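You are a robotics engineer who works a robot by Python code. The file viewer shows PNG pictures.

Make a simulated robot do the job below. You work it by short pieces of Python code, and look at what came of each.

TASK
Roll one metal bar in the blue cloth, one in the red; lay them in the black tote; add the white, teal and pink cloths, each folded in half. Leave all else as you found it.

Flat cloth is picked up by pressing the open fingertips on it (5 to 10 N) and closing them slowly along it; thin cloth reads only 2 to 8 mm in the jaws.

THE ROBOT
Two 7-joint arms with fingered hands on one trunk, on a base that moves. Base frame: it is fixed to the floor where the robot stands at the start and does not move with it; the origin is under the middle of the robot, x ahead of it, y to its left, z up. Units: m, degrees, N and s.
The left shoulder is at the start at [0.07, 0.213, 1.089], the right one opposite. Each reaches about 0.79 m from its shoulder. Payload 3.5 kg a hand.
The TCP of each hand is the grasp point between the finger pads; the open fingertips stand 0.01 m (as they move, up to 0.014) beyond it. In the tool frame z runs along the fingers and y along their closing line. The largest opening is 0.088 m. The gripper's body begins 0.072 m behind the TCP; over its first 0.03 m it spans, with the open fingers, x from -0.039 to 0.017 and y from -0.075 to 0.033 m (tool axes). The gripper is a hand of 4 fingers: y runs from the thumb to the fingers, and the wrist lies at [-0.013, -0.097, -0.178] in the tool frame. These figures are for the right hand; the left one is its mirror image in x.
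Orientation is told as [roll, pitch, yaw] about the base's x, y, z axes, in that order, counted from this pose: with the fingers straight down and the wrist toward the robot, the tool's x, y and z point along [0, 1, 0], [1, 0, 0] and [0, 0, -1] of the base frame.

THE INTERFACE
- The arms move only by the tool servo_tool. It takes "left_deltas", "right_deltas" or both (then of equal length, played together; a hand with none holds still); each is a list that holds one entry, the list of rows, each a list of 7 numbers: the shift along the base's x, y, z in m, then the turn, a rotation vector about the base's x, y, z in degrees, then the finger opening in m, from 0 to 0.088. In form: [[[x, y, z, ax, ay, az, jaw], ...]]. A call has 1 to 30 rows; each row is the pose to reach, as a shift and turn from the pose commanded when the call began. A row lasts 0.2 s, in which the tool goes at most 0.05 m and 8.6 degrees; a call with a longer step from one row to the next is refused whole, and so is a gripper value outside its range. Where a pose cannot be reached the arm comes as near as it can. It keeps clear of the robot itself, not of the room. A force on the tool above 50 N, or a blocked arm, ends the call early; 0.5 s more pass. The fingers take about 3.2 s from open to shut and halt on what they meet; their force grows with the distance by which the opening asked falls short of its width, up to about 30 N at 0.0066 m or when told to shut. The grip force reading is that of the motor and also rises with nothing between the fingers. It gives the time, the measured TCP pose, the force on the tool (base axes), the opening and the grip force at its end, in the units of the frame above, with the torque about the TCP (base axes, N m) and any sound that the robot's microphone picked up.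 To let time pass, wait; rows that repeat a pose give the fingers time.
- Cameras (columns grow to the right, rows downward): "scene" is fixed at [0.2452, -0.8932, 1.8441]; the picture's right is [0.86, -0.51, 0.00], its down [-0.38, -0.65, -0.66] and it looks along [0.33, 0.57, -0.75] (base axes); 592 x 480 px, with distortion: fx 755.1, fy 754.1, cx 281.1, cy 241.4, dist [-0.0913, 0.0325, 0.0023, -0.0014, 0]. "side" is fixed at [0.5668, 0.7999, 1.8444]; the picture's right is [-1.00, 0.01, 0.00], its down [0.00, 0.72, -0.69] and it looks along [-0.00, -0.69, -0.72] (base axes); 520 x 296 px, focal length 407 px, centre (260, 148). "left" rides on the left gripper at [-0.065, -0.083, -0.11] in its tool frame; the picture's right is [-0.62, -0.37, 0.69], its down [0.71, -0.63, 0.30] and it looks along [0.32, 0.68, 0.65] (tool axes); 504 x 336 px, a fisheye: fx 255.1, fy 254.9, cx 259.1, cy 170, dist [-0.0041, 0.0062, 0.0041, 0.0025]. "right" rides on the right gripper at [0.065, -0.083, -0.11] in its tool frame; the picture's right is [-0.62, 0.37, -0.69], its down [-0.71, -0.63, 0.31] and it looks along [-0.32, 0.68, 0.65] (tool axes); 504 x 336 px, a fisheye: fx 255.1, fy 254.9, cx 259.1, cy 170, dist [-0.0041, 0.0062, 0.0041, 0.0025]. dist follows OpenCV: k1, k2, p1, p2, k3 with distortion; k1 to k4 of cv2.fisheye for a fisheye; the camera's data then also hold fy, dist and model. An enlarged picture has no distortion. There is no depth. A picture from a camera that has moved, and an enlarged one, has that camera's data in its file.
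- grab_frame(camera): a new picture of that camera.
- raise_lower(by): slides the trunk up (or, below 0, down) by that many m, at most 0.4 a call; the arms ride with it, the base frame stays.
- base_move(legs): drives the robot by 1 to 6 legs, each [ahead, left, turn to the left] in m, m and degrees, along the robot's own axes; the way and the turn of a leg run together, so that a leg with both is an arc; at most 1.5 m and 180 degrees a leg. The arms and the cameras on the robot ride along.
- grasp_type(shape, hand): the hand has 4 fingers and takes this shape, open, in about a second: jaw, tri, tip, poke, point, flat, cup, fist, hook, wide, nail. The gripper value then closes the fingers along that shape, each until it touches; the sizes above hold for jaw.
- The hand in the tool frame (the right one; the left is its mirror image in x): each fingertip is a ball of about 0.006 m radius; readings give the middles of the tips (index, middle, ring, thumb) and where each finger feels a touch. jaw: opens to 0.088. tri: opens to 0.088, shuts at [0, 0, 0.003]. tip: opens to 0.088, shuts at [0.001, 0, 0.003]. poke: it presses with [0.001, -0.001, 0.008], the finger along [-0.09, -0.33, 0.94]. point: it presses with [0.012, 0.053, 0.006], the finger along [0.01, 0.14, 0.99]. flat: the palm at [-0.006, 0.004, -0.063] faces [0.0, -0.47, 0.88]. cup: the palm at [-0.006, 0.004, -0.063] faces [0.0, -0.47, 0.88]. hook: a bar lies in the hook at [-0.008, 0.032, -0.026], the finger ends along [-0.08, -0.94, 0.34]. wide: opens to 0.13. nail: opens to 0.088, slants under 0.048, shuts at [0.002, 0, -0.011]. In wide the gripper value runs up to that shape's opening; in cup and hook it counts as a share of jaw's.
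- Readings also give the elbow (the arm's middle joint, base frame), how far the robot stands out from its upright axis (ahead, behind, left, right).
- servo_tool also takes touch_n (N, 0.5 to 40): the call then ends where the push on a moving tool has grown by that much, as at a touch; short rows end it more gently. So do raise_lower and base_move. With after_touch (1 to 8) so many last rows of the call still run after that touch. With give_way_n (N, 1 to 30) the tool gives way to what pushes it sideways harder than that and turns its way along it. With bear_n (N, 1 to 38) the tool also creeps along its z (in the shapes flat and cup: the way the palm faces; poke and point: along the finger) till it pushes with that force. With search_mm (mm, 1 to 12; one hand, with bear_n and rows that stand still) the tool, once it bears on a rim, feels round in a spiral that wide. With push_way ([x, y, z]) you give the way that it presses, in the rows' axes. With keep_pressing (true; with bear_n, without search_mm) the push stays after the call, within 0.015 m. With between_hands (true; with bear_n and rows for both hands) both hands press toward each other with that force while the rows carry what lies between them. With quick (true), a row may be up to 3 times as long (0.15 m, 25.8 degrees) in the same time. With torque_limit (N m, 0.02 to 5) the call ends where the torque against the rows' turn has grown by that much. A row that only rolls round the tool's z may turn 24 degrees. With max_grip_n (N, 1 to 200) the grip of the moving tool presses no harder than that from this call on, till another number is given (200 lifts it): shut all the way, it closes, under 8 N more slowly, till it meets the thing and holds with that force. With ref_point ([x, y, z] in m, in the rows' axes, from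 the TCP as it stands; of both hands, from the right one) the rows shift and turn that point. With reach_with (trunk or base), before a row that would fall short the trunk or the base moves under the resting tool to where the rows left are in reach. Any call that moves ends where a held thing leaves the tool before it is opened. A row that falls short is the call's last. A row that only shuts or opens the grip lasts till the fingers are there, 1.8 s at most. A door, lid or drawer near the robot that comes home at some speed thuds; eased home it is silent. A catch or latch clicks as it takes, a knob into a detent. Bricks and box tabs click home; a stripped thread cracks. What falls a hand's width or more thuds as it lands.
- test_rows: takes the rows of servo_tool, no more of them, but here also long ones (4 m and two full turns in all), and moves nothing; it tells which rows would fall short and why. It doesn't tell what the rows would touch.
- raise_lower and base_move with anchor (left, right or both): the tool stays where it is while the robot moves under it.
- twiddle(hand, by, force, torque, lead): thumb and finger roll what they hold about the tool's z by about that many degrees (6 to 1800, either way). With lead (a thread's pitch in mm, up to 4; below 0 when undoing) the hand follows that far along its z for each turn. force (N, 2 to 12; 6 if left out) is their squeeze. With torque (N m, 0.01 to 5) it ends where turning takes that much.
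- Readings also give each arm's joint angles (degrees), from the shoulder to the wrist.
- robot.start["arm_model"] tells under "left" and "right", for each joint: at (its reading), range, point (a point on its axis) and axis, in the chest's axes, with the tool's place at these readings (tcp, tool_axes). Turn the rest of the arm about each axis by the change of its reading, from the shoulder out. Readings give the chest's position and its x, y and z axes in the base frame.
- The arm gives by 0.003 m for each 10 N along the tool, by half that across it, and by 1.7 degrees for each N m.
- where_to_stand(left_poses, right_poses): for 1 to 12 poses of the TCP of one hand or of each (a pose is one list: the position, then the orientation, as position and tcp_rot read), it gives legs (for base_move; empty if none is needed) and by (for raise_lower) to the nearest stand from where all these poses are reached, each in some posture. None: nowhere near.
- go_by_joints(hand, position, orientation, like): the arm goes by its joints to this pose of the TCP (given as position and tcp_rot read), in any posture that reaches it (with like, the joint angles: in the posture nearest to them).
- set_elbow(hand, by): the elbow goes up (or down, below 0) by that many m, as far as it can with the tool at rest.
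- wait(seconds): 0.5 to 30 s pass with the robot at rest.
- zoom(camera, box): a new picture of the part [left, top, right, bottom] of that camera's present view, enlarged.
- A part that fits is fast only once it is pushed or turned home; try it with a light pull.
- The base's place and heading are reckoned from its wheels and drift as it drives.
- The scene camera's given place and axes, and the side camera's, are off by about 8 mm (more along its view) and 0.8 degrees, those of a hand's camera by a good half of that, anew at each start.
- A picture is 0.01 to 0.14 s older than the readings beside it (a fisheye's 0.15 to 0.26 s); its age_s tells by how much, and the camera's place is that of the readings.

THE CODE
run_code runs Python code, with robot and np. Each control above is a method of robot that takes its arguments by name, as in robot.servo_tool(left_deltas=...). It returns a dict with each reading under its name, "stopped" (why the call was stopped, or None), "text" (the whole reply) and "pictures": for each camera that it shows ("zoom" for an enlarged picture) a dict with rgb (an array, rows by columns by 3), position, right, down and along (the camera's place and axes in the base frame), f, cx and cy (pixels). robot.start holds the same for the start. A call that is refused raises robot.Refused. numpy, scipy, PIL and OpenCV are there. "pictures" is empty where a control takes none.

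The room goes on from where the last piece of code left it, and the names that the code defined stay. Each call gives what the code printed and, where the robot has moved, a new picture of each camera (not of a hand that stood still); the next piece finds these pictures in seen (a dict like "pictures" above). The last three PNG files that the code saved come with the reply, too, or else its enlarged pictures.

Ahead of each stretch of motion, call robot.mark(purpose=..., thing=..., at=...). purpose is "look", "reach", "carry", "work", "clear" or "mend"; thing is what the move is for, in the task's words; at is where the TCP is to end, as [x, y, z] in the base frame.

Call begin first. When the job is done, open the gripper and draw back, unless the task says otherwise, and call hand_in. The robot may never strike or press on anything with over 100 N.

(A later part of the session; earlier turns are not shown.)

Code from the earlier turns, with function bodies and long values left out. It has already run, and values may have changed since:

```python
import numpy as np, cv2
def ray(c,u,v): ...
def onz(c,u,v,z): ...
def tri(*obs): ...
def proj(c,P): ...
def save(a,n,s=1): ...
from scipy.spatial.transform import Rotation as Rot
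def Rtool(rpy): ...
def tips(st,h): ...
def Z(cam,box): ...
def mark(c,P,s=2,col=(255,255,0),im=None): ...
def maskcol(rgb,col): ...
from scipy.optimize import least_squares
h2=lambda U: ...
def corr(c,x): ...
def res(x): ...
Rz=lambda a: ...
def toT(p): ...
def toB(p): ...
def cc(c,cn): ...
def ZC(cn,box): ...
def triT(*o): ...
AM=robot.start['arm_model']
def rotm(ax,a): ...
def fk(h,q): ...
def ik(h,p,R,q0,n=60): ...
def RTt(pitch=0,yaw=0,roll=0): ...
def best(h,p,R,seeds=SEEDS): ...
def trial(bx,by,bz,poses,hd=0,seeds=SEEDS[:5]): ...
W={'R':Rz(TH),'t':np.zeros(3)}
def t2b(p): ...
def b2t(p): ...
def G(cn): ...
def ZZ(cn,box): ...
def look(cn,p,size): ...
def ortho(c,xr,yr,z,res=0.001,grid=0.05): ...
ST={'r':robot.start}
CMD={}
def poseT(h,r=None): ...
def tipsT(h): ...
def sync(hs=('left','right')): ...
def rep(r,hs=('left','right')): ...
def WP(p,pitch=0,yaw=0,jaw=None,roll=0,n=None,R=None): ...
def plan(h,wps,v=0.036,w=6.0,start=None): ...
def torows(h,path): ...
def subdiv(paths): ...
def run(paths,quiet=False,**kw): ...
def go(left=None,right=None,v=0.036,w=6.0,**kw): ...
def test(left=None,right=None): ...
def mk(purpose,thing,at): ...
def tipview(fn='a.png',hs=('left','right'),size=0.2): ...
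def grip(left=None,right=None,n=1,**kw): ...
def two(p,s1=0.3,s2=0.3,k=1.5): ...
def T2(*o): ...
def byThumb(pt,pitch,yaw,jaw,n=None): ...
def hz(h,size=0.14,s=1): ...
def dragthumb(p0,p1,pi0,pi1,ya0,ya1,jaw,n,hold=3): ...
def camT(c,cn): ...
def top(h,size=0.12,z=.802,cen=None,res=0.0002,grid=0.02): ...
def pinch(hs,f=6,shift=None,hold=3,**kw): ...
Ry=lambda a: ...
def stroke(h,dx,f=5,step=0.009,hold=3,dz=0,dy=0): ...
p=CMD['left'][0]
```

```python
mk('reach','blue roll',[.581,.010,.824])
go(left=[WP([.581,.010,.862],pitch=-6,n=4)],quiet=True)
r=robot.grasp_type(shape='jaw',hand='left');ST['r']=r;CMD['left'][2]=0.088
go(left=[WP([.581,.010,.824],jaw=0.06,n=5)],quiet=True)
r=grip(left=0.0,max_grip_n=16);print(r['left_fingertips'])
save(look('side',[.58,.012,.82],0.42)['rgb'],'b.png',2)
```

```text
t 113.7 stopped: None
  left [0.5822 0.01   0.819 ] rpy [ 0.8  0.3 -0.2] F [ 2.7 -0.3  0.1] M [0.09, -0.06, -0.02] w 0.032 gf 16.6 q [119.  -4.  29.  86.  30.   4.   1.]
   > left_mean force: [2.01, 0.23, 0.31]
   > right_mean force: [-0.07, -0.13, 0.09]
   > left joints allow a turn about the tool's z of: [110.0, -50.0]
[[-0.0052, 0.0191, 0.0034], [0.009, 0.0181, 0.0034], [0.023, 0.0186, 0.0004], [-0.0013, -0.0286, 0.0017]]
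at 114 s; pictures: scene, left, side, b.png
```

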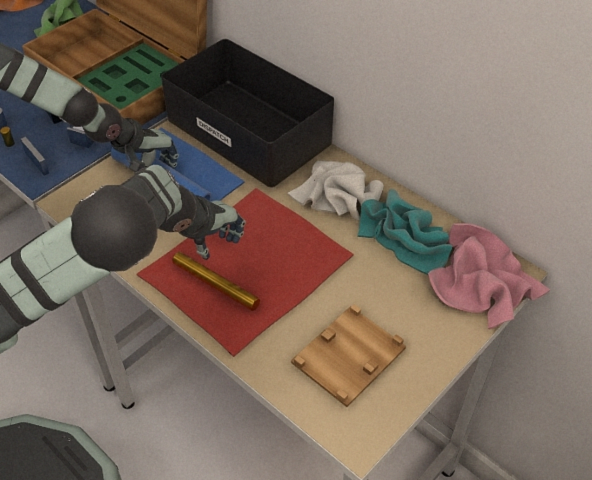

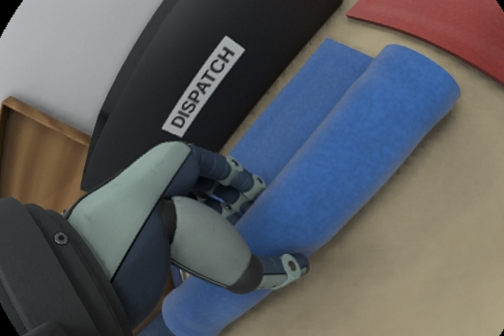

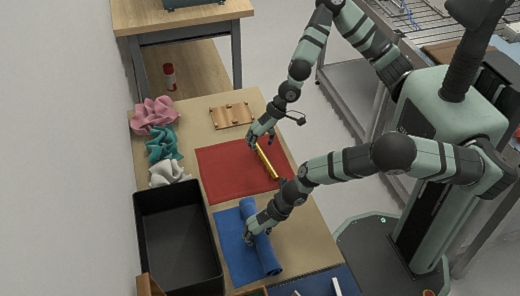

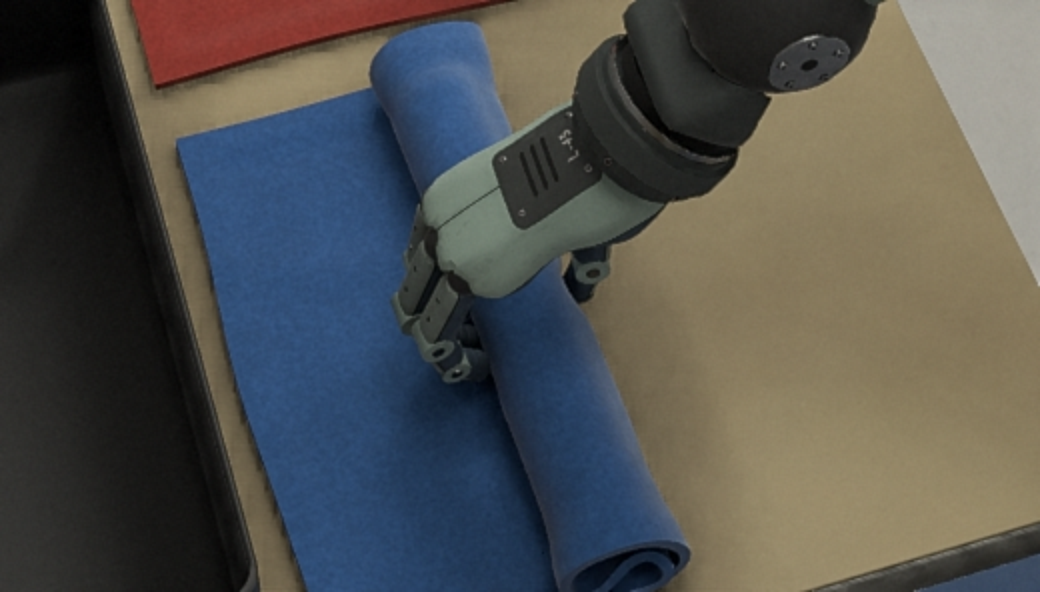

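```python
_go=go
def resync():
    r=ST['r']
    for h in('left','right'):
        p,R=poseT(h)
        if np.linalg.norm(r[h+'_contact_force'])<3 and np.linalg.norm(p-CMD[h][0])>0.002: CMD[h][0]=p
def go(**kw):
    resync(); return _go(**kw)
mk('carry','blue roll: nearer, to make room for rolling',[.492,.010,.819])
go(left=[WP([.574,.010,.823],n=2),WP([.50,.010,.823],n=6),WP([.492,.010,.819],n=2)])
go(left=[WP([.49,.010,.819],jaw=0.036,n=1),WP([.49,.010,.819],jaw=0.06,n=4),WP([.48,.014,.862],pitch=-8,yaw=-4,n=3)],max_grip_n=200,quiet=True)
r=robot.grasp_type(shape='flat',hand='left');ST['r']=r;CMD['left'][2]=0.088
save(ortho(look('side',[.55,.0,.80],0.5),[.42,.72],[-.16,.18],.82,res=0.0005),'c.png')
save(look('right',[.52,-.06,.82],0.2)['rgb'],'a.png',1.5)
```

```text
t 116.2 stopped: None
  left [0.4917 0.0097 0.8201] rpy [0.8 0.3 0. ] F [ 2.5  0.1 -2. ] M [0.07, -0.04, 0.02] w 0.0278 gf 16.1 q [127.  -4.  33. 109.  35.  16.  14.]
   > left joints allow a turn about the tool's z of: [250.0, -60.0]
at 120 s; pictures: scene, left, side, c.png, a.png
```

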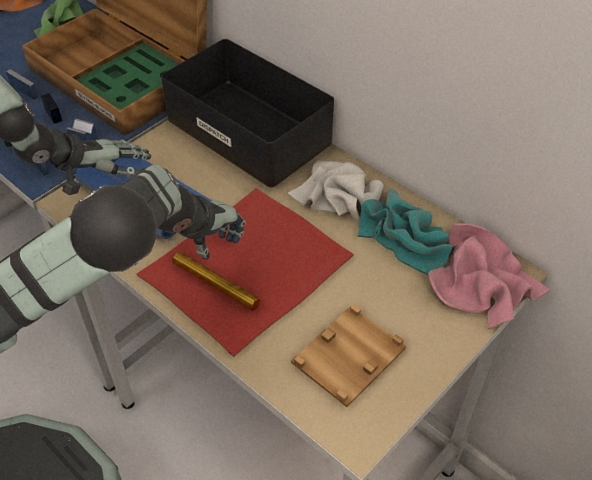

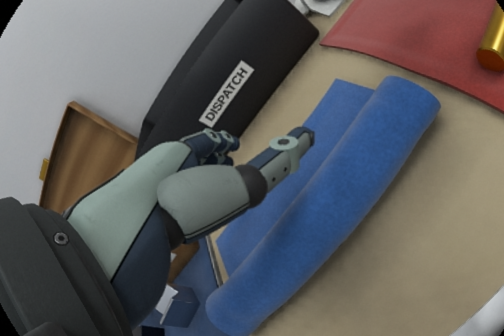

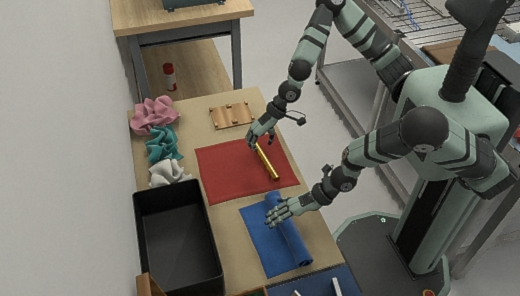

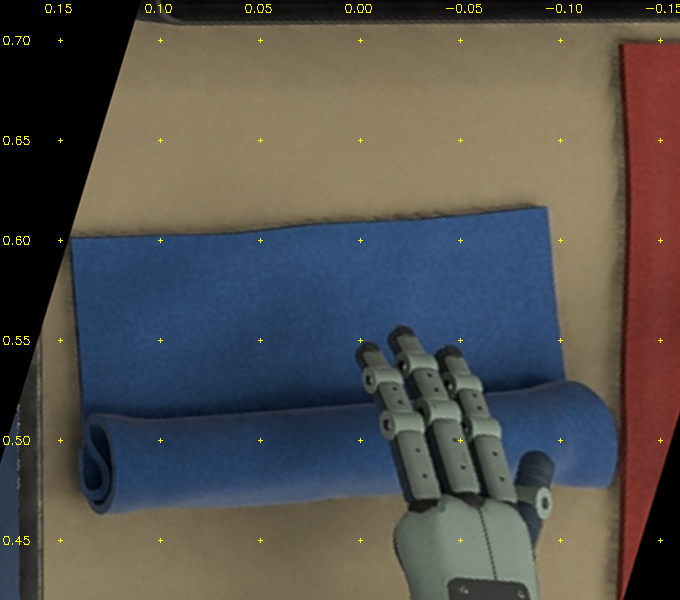

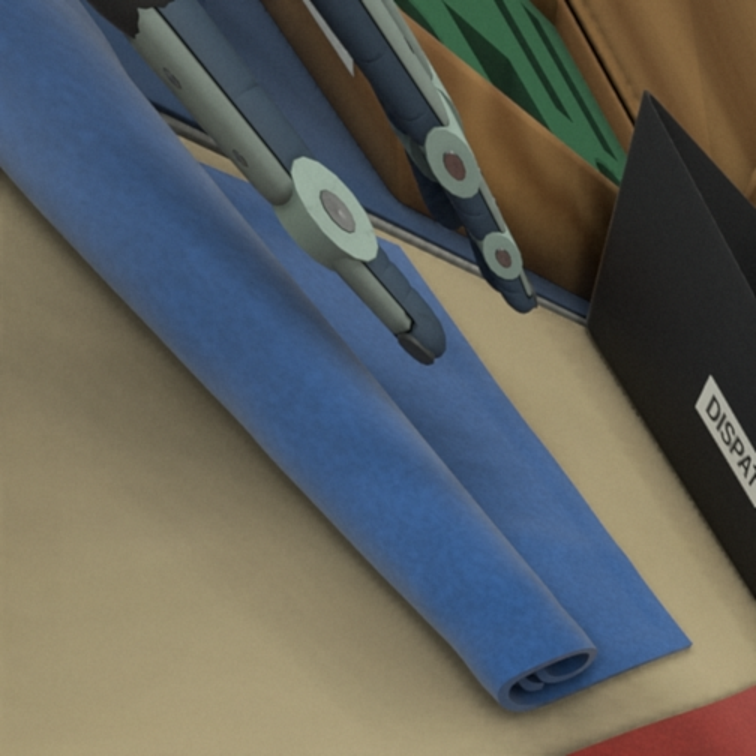

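```python
mk('work','roll the bar in the blue cloth',[.591,.033,.79])
go(left=[WP([.438,.022,.822],pitch=-24,yaw=-12,n=4),WP([.431,.022,.791],pitch=-27,yaw=-14,n=4)],right=[WP([.53,-.17,.895],yaw=45,jaw=0.0,n=8)],quiet=True)
r=stroke('left',0.162,f=5,hold=2,dy=0.011)
save(ortho(look('side',[.57,.0,.80],0.5),[.42,.72],[-.2,.18],.82,res=0.0005),'c.png')
save(look('right',[.57,-.06,.82],0.2)['rgb'],'a.png',1.5)
```

```text
t 125.0 stopped: stopped in row 11 (left hand): the arm was blocked (arm near the robot's body); the commanded pose is now the measured one
  left [0.49   0.026  0.7876] rpy [  0.7 -27.4 -14.3] F [-1.7 -0.8  2.5] M [0.0, -0.07, 0.05] w 0.0806 gf 0.1 q [118. -23.   8. 119.  19.  66.  24.]
   > left joints allow a turn about the tool's z of: [0.0, 0.0]
   > stops so far: 1
   > stopped in row 11 (left hand): the arm was blocked (arm near the robot's body); the commanded pose is now the measured one
at 125 s; pictures: scene, right, left, side, c.png, a.png
```

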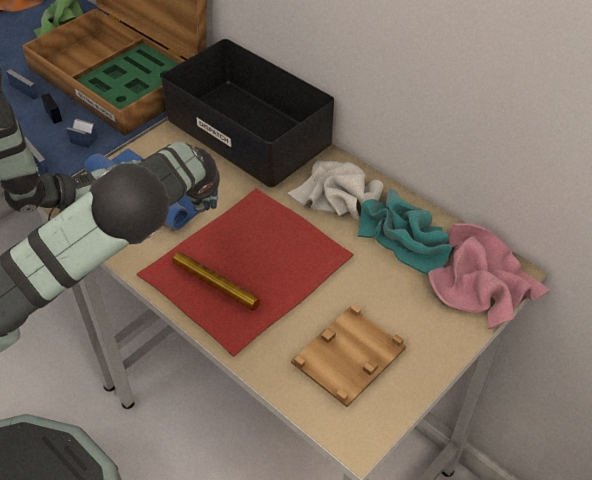

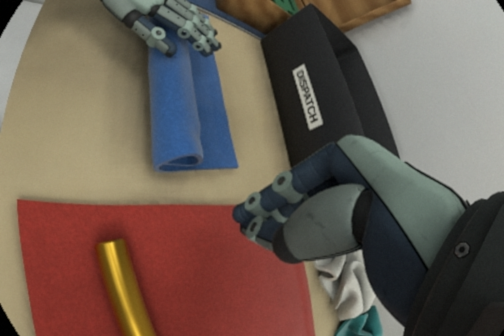

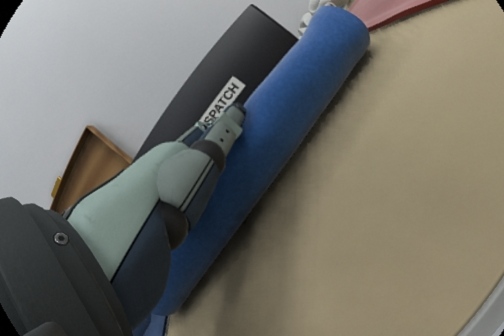

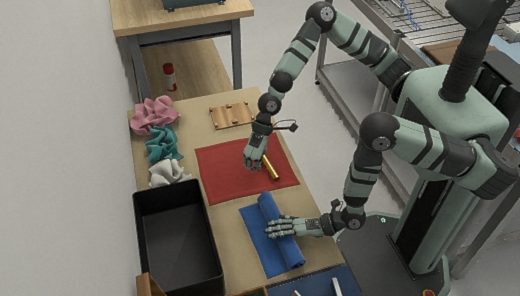

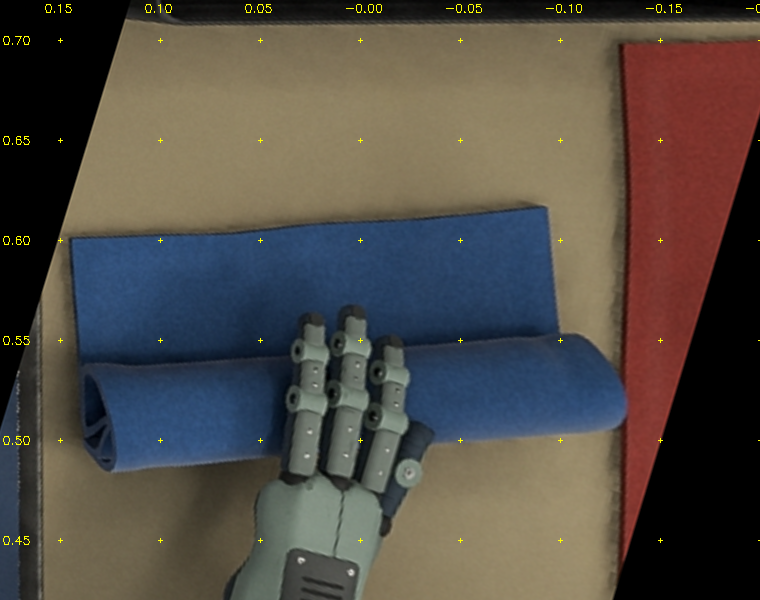

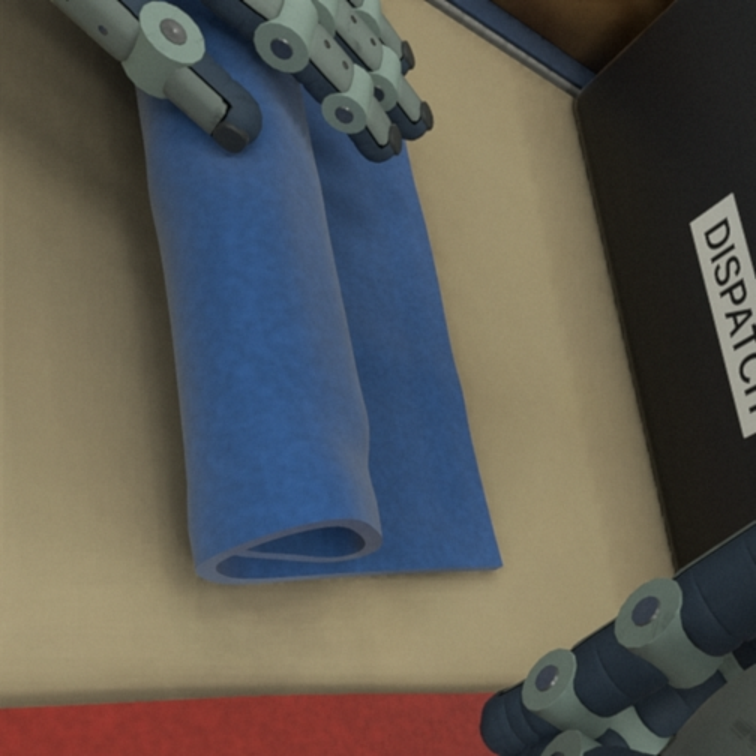

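```python
def chest():
    r=ST['r'];return b2t(r['chest position']),W['R'].T@np.array(r['chest axes']).T
def selfmotion(h,p=None,R=None,vals=range(-60,75,10)):
    cp,cR=chest();q0=np.array(ST['r'][h+'_joint angles'])
    if p is None: p,R=poseT(h)
    pc=cR.T@(np.array(p)-cp);Rc_=cR.T@R;lim=np.array(AM[h]['range'])
    for v in vals:
        def f(x):
            q=np.r_[x[:2],v,x[2:]];t,Rr,ps,_=fk(h,q);return np.r_[t-pc,0.3*Rot.from_matrix(Rc_@Rr.T).as_rotvec()]
        s=least_squares(f,np.r_[q0[:2],q0[3:]]);q=np.r_[s.x[:2],v,s.x[2:]]
        ok=np.all((q>lim[:,0])&(q<lim[:,1]))
        if s.cost<1e-8: print(q.round(0),'elbow',(cR@fk(h,q)[2][3]+cp).round(3),'' if ok else 'X')
print(b2t(ST['r']['left_elbow']),ST['r']['left_joint angles'])
selfmotion('left',vals=range(0,70,8))
p,R,j=CMD['left']
test(left=[WP(p+[0.1,0.007,0],R=R,n=11)])
```

```text
[0.30117997 0.04428389 1.191     ] [117.9, -23.1, 7.6, 119.3, 18.9, 66.3, 24.5]
[117. -37.   0. 119.  24.  64.  44.] elbow [ 0.274 -0.013  1.172] X
[118. -22.   8. 119.  18.  66.  22.] elbow [0.304 0.049 1.191] 
[115.  -3.  16. 119.   5.  67. -10.] elbow [0.328 0.14  1.189] 
[109.  14.  24. 119.  -9.  67. -41.] elbow [0.332 0.222 1.158] 
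[102.  24.  32. 119. -17.  66. -62.] elbow [0.323 0.271 1.121] 
[ 94.  31.  40. 119. -21.  65. -76.] elbow [0.312 0.3   1.088] 
[ 87.  36.  48. 119. -24.  64. -87.] elbow [0.299 0.319 1.059] 
[ 80.  39.  56. 118. -25.  63. -95.] elbow [0.286 0.332 1.034] 
[  73.   42.   64.  118.  -26.   62. -103.] elbow [0.273 0.34  1.01 ] 
test 11 rows: every row is in reach
left fingertips at the last pose, as now bent (base frame): [[0.619, 0.191, 0.847], [0.628, 0.21, 0.842], [0.619, 0.228, 0.843], [0.581, 0.164, 0.844]]
at 125 s; pictures: scene, side
```

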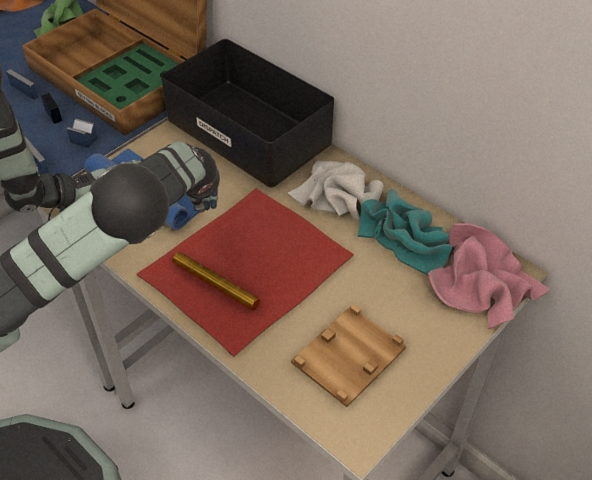

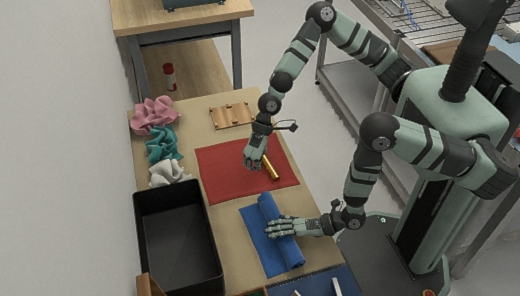

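```python
r=stroke('left',0.106,f=5,hold=0,dy=0.008)
save(ortho(look('side',[.57,.0,.80],0.5),[.42,.72],[-.2,.18],.82,res=0.0005),'c.png')
save(look('right',[.57,-.06,.82],0.2)['rgb'],'a.png',1.5)
```

```text
t 125.8 stopped: stopped in row 2 (left hand): the arm was blocked (arm near the robot's body); the commanded pose is now the measured one
  left [0.4895 0.0263 0.788 ] rpy [  0.6 -27.5 -14.4] F [-2.1 -1.   1.9] M [0.01, -0.18, 0.07] w 0.0806 gf 0.1 q [118. -23.   7. 119.  19.  67.  24.]
   > left joints allow a turn about the tool's z of: [0.0, 0.0]
   > stops so far: 2
   > stopped in row 2 (left hand): the arm was blocked (arm near the robot's body); the commanded pose is now the measured one
at 126 s; pictures: scene, side, c.png, a.png
```

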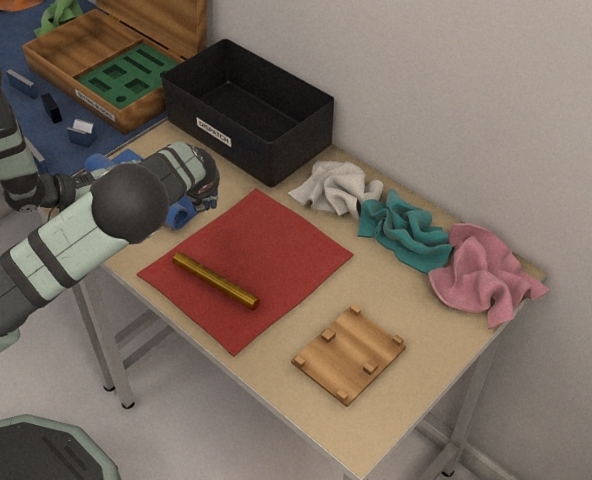

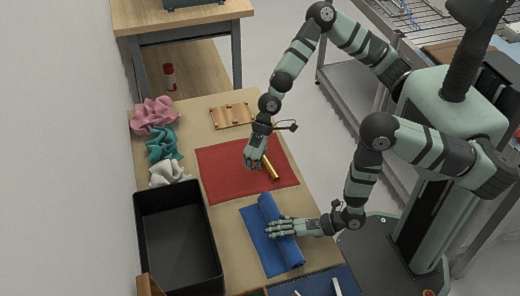

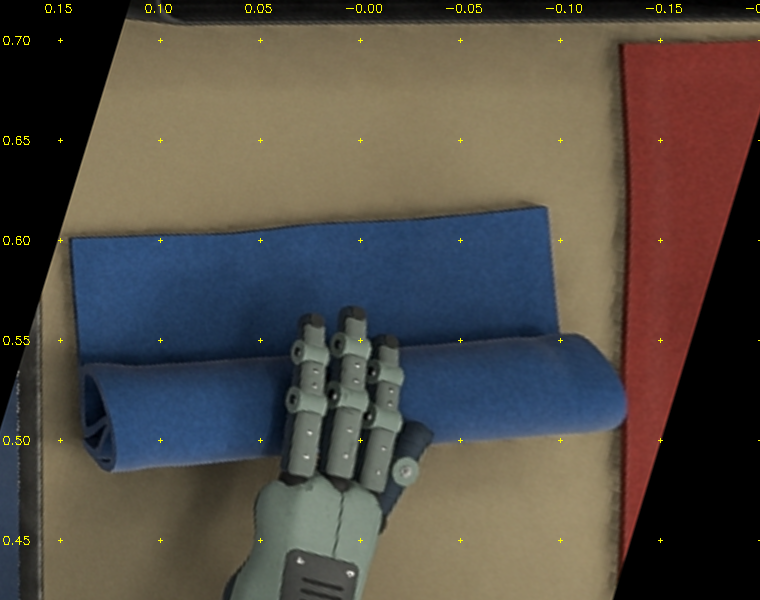

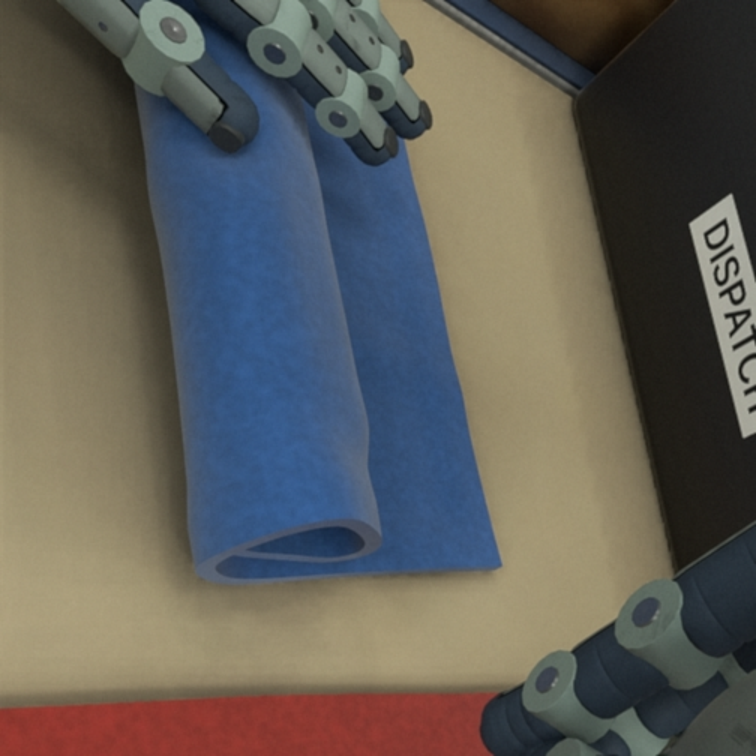

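```python
mk('mend','blue roll: swing the elbow out',poseT('left')[0])
r=robot.set_elbow(hand='left',by=-0.04);rep(r,['left']);print(b2t(r['left_elbow']))
```

```text
t 127.5 stopped: None
  left [0.489  0.0259 0.7878] rpy [  0.7 -27.3 -14.2] F [-1.6 -0.8  1.3] M [-0.02, -0.16, 0.03] w 0.0806 gf 0.1 q [108.  15.  25. 120. -11.  68. -45.]
   > stops so far: 2
[0.33080339 0.22949753 1.155     ]
at 128 s; pictures: scene, side
```

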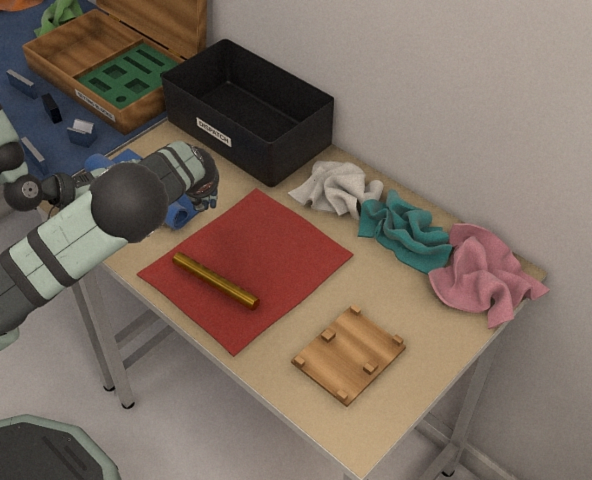

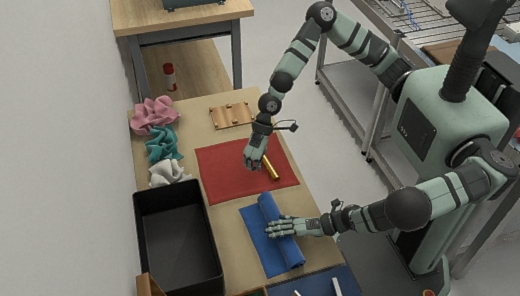

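```python
mk('work','roll the bar in the blue cloth',[.6,.033,.79])
r=stroke('left',0.112,f=5,hold=1,dy=0.008)
save(ortho(look('side',[.57,.0,.80],0.5),[.42,.72],[-.2,.18],.82,res=0.0005),'c.png')
save(look('right',[.57,-.06,.82],0.2)['rgb'],'a.png',1.5)
```

```text
t 130.7 stopped: None
  left [0.6009 0.034  0.7887] rpy [  0.4 -27.4 -14.3] F [-2.7 -0.2  5.2] M [-0.07, 0.0, 0.06] w 0.0806 gf 0.1 q [105.  15.  28.  95.  -4.  46. -40.]
   > left joints allow a turn about the tool's z of: [230.0, -140.0]
   > stops so far: 2
at 131 s; pictures: scene, left, side, c.png, a.png
```

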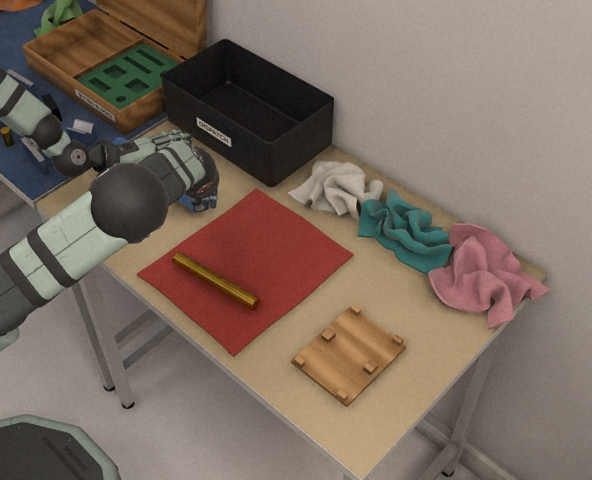

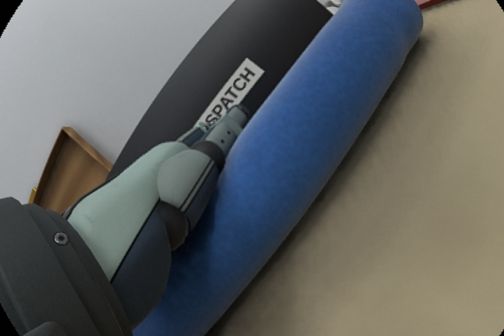

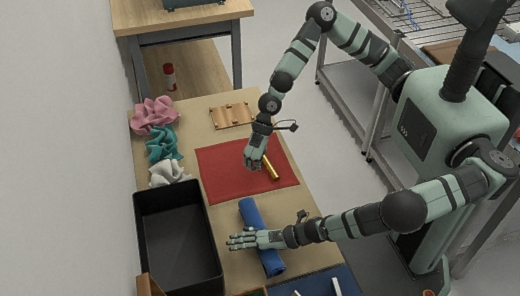

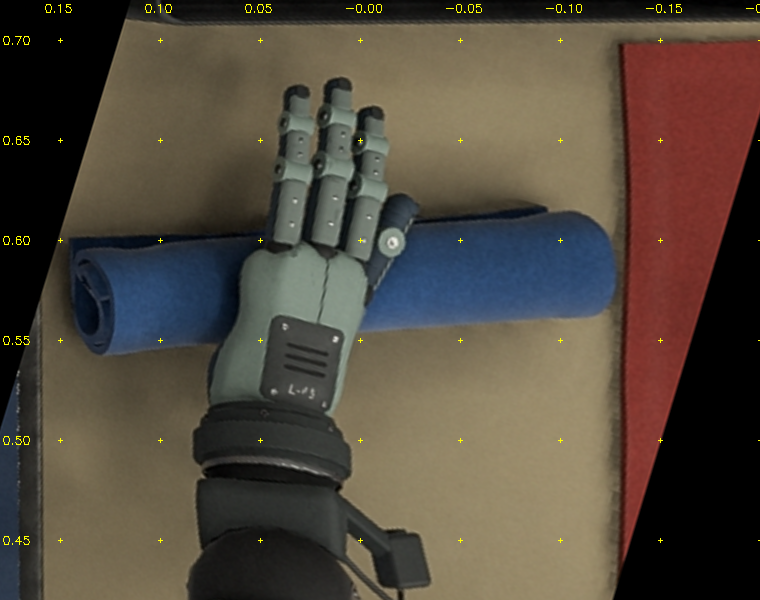

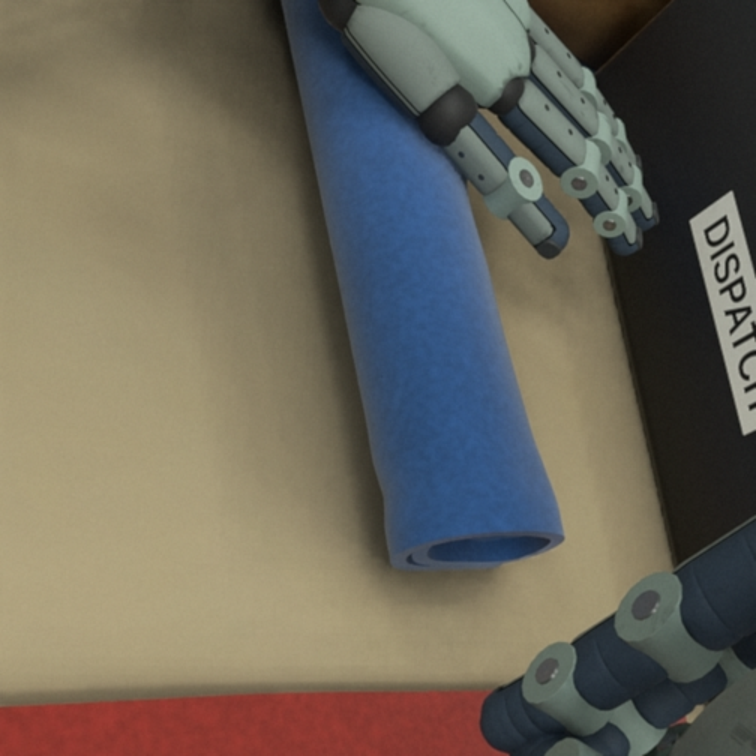

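```python
mk('work','blue roll: hold it against rolling back',[.58,-.058,.851])
go(right=[WP([.574,-.068,.885],yaw=32,n=4),WP([.58,-.058,.864],yaw=30,n=2)],quiet=True)
r=go(right=[WP([.58,-.058,.84],yaw=30,n=6)],touch_n=4)
save(look('side',[.58,.0,.83],0.42)['rgb'],'b.png',2)
```

```text
t 134.0 stopped: stopped in row 6 (right hand): the force on the tool changed by as much as was asked; the commanded pose now lies on the row's line, as far along as the tool got
  right [ 0.5794 -0.0563  0.8511] rpy [-0.2  0.4 30.2] F [-0.7  0.8  2.1] M [0.01, -0.01, 0.0] w 0.0 gf 29.7 q [117.   5.  39.  83.  22.  -2. -34.]
   > right joints allow a turn about the tool's z of: [70.0, -80.0]
   > stops so far: 2
   > stopped in row 6 (right hand): the force on the tool changed by as much as was asked; the commanded pose now lies on the row's line, as far along as the tool got
at 134 s; pictures: scene, right, side, b.png
```

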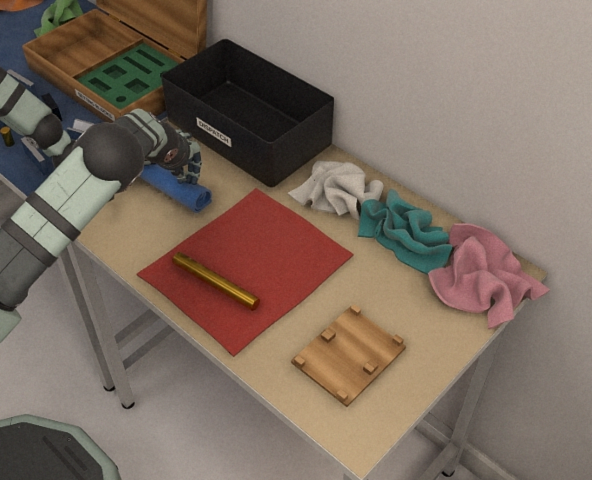

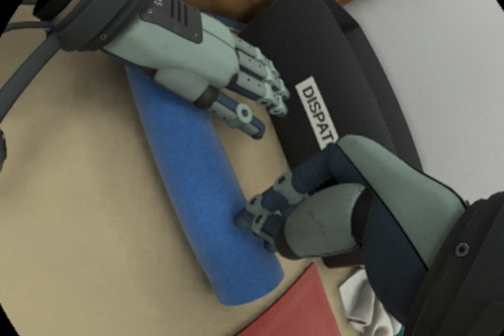

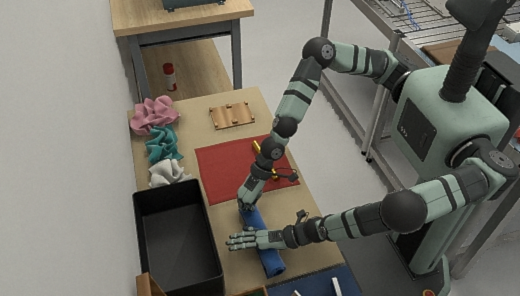

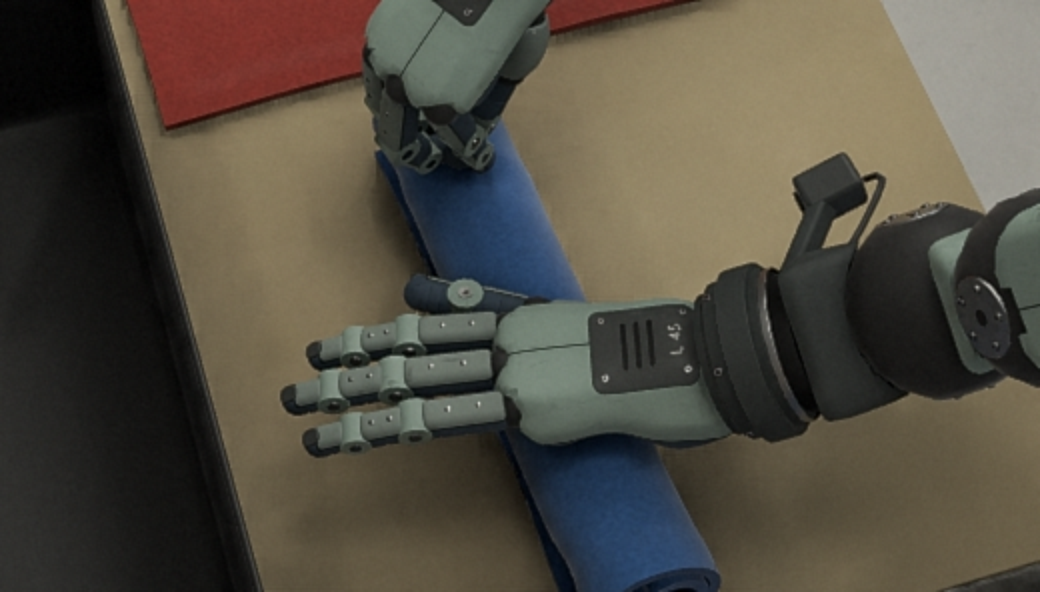

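```python
mk('work','roll the bar in the blue cloth',[.62,.036,.792])
go(left=[WP([.597,.034,.808],pitch=-27,yaw=-14,n=2),WP([.555,.031,.817],pitch=-27,yaw=-14,n=2),WP([.519,.029,.806],pitch=-27,yaw=-14,n=2),WP([.516,.029,.7925],pitch=-27,yaw=-14,n=2)])
go(right=[WP([.574,-.07,.88],yaw=30,n=2),WP([.53,-.17,.895],yaw=28,n=4)],quiet=True)
r=stroke('left',0.102,f=5,hold=1,dy=0.007)
save(ortho(look('side',[.6,.0,.80],0.5),[.48,.72],[-.2,.18],.82,res=0.0005),'c.png')
save(look('right',[.62,-.07,.82],0.16)['rgb'],'a.png',1.5)
```

```text
t 136.2 stopped: None
  left [0.5163 0.0292 0.793 ] rpy [  0.1 -27.  -14. ] F [-0.2 -0.5  0.3] M [0.02, 0.02, 0.11] w 0.0806 gf 0.0 q [110.  15.  26. 115.  -6.  62. -40.]
   > left joints allow a turn about the tool's z of: [150.0, -20.0]
   > stops so far: 2
t 141.3 stopped: None
  left [0.6182 0.0357 0.7897] rpy [ -0.2 -27.2 -14. ] F [-3.7 -0.2  7.2] M [-0.1, 0.03, 0.03] w 0.0806 gf 0.1 q [105.  13.  27.  91.  -4.  42. -37.]
   > left joints allow a turn about the tool's z of: [140.0, -130.0]
   > stops so far: 2
at 143 s; pictures: scene, right, left, side, c.png, a.png
```

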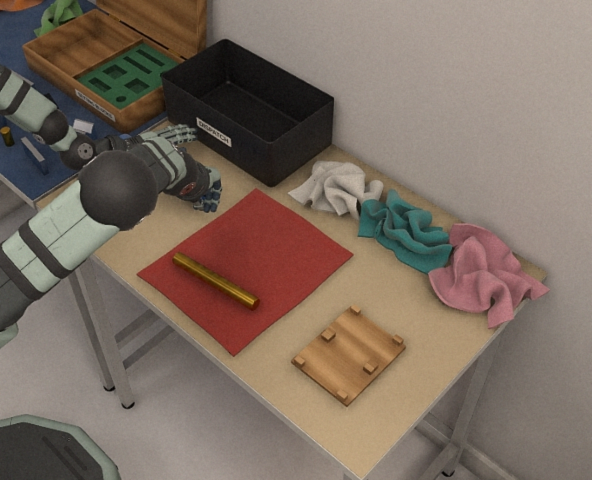

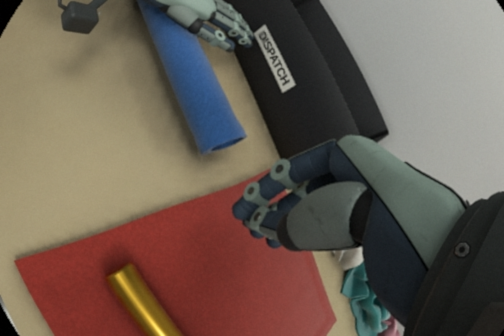

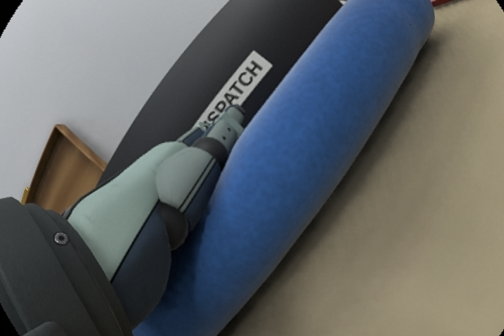

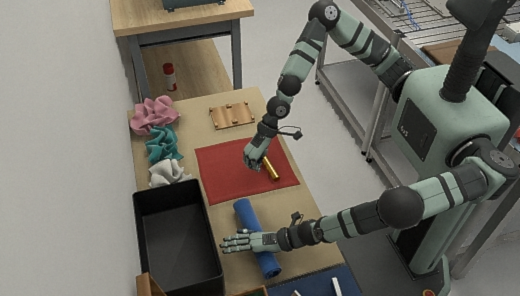

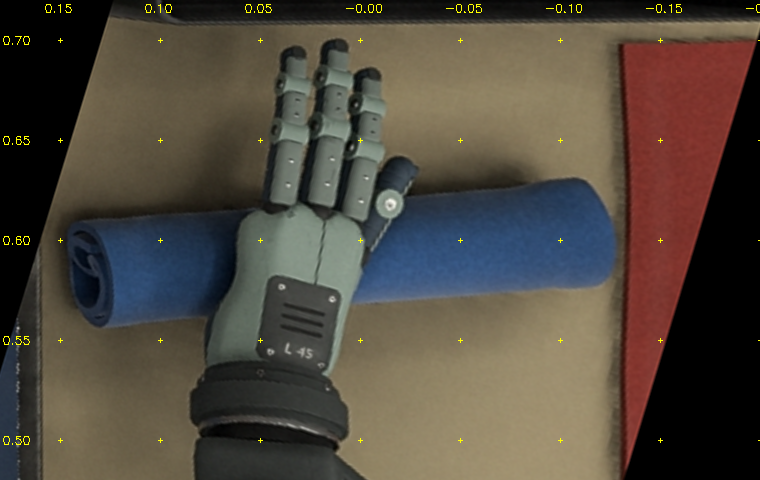

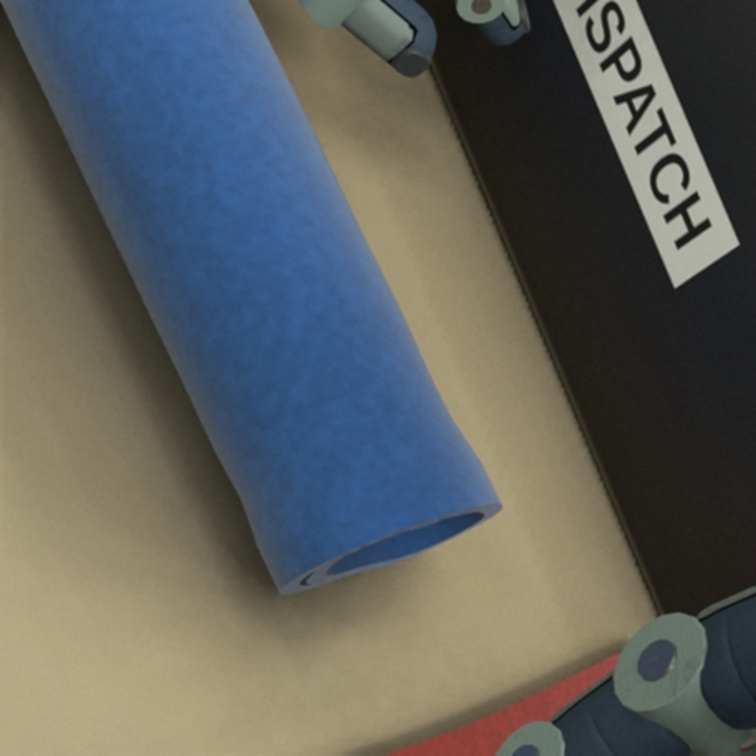

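```python
mk('mend','blue roll: hold it for one more stroke',[.595,-.058,.851])
go(right=[WP([.588,-.068,.88],yaw=30,n=4),WP([.595,-.058,.862],yaw=30,n=2)],quiet=True)
r=go(right=[WP([.595,-.058,.84],yaw=30,n=6)],touch_n=4)
go(left=[WP([.614,.035,.808],pitch=-27,yaw=-14,n=2),WP([.572,.032,.815],pitch=-27,yaw=-14,n=2),WP([.533,.03,.804],pitch=-27,yaw=-14,n=2),WP([.531,.03,.795],pitch=-27,yaw=-14,n=1)],quiet=True)
p,R,j=CMD['left']
r=run({'left':[(p,R,j)]*6},bear_n=5,keep_pressing=True)
save(ortho(look('side',[.6,.0,.80],0.5),[.48,.72],[-.2,.18],.82,res=0.0005),'c.png')
```

```text
t 147.8 stopped: stopped in row 5 (right hand): the force on the tool changed by as much as was asked; the commanded pose now lies on the row's line, as far along as the tool got
  right [ 0.5971 -0.0586  0.8508] rpy [ 0.3 -0.1 29.7] F [0.2 0.2 2.3] M [0.02, 0.04, 0.01] w 0.0 gf 30.2 q [116.   4.  38.  78.  20.  -5. -34.]
   > right joints allow a turn about the tool's z of: [70.0, -70.0]
   > stops so far: 2
   > stopped in row 5 (right hand): the force on the tool changed by as much as was asked; the commanded pose now lies on the row's line, as far along as the tool got
t 151.9 stopped: None
  left [0.5311 0.0303 0.7833] rpy [  0.1 -27.1 -14. ] F [-0.9 -0.2  3.1] M [0.02, -0.16, 0.12] w 0.0 gf 0.1 q [109.  13.  23. 111.  -7.  59. -38.]
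   > left_mean force: [-0.53, -0.6, 0.97]
   > left_still pressing with: 5
   > right_mean force: [-0.27, -0.02, 0.61]
   > left joints allow a turn about the tool's z of: [160.0, -90.0]
   > stops so far: 2
at 152 s; pictures: scene, right, left, side, c.png
```

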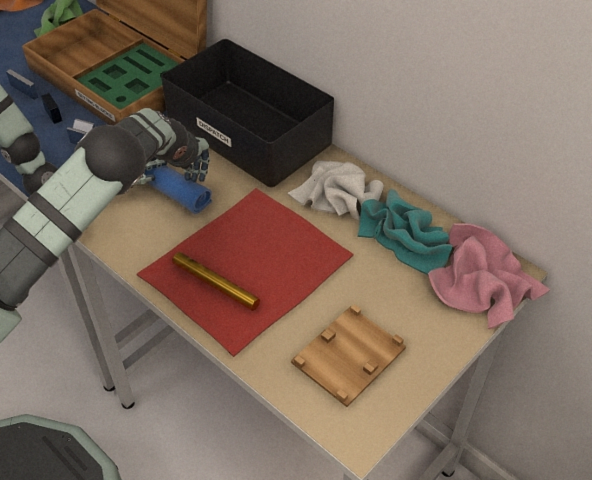

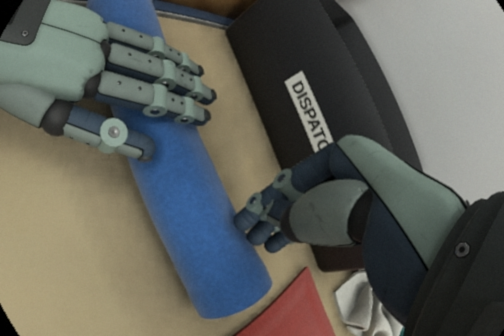

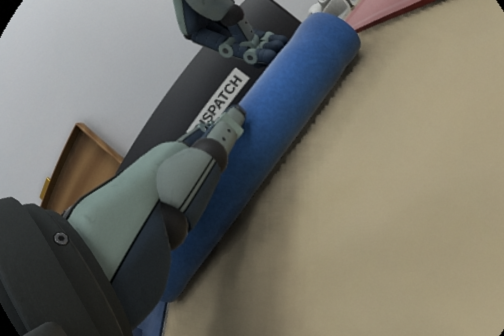

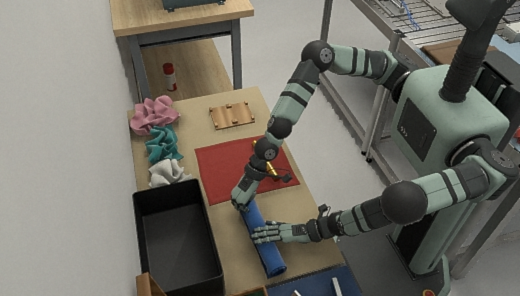

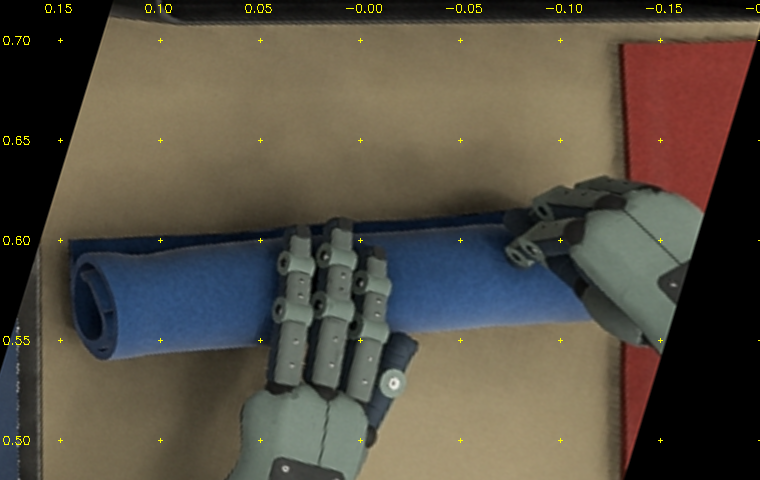

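```python
mk('work','roll the bar in the blue cloth',[.627,.037,.789])
_go(right=[WP([.592,-.07,.88],yaw=30,n=2),WP([.52,-.19,.895],yaw=22,jaw=0.02,n=4)],quiet=True)
sync(['left'])
r=stroke('left',0.627-CMD['left'][0][0],f=6,hold=1,dy=0.007,dz=0.002)
save(ortho(look('side',[.6,.0,.80],0.5),[.48,.72],[-.2,.18],.82,res=0.0005),'c.png')
save(look('right',[.62,-.07,.82],0.16)['rgb'],'a.png',1.5)
save(look('side',[.61,.11,.82],0.14)['rgb'],'b.png',1.5)
```

```text
t 158.0 stopped: None
  left [0.627  0.0351 0.7902] rpy [ -0.4 -27.4 -13.9] F [-1.  -2.   9.6] M [-0.15, -0.07, 0.1] w 0.0806 gf 0.0 q [105.  11.  25.  88.  -4.  41. -34.]
   > left joints allow a turn about the tool's z of: [130.0, -130.0]
   > stops so far: 2
at 159 s; pictures: scene, right, left, side, c.png, a.png, b.png
```

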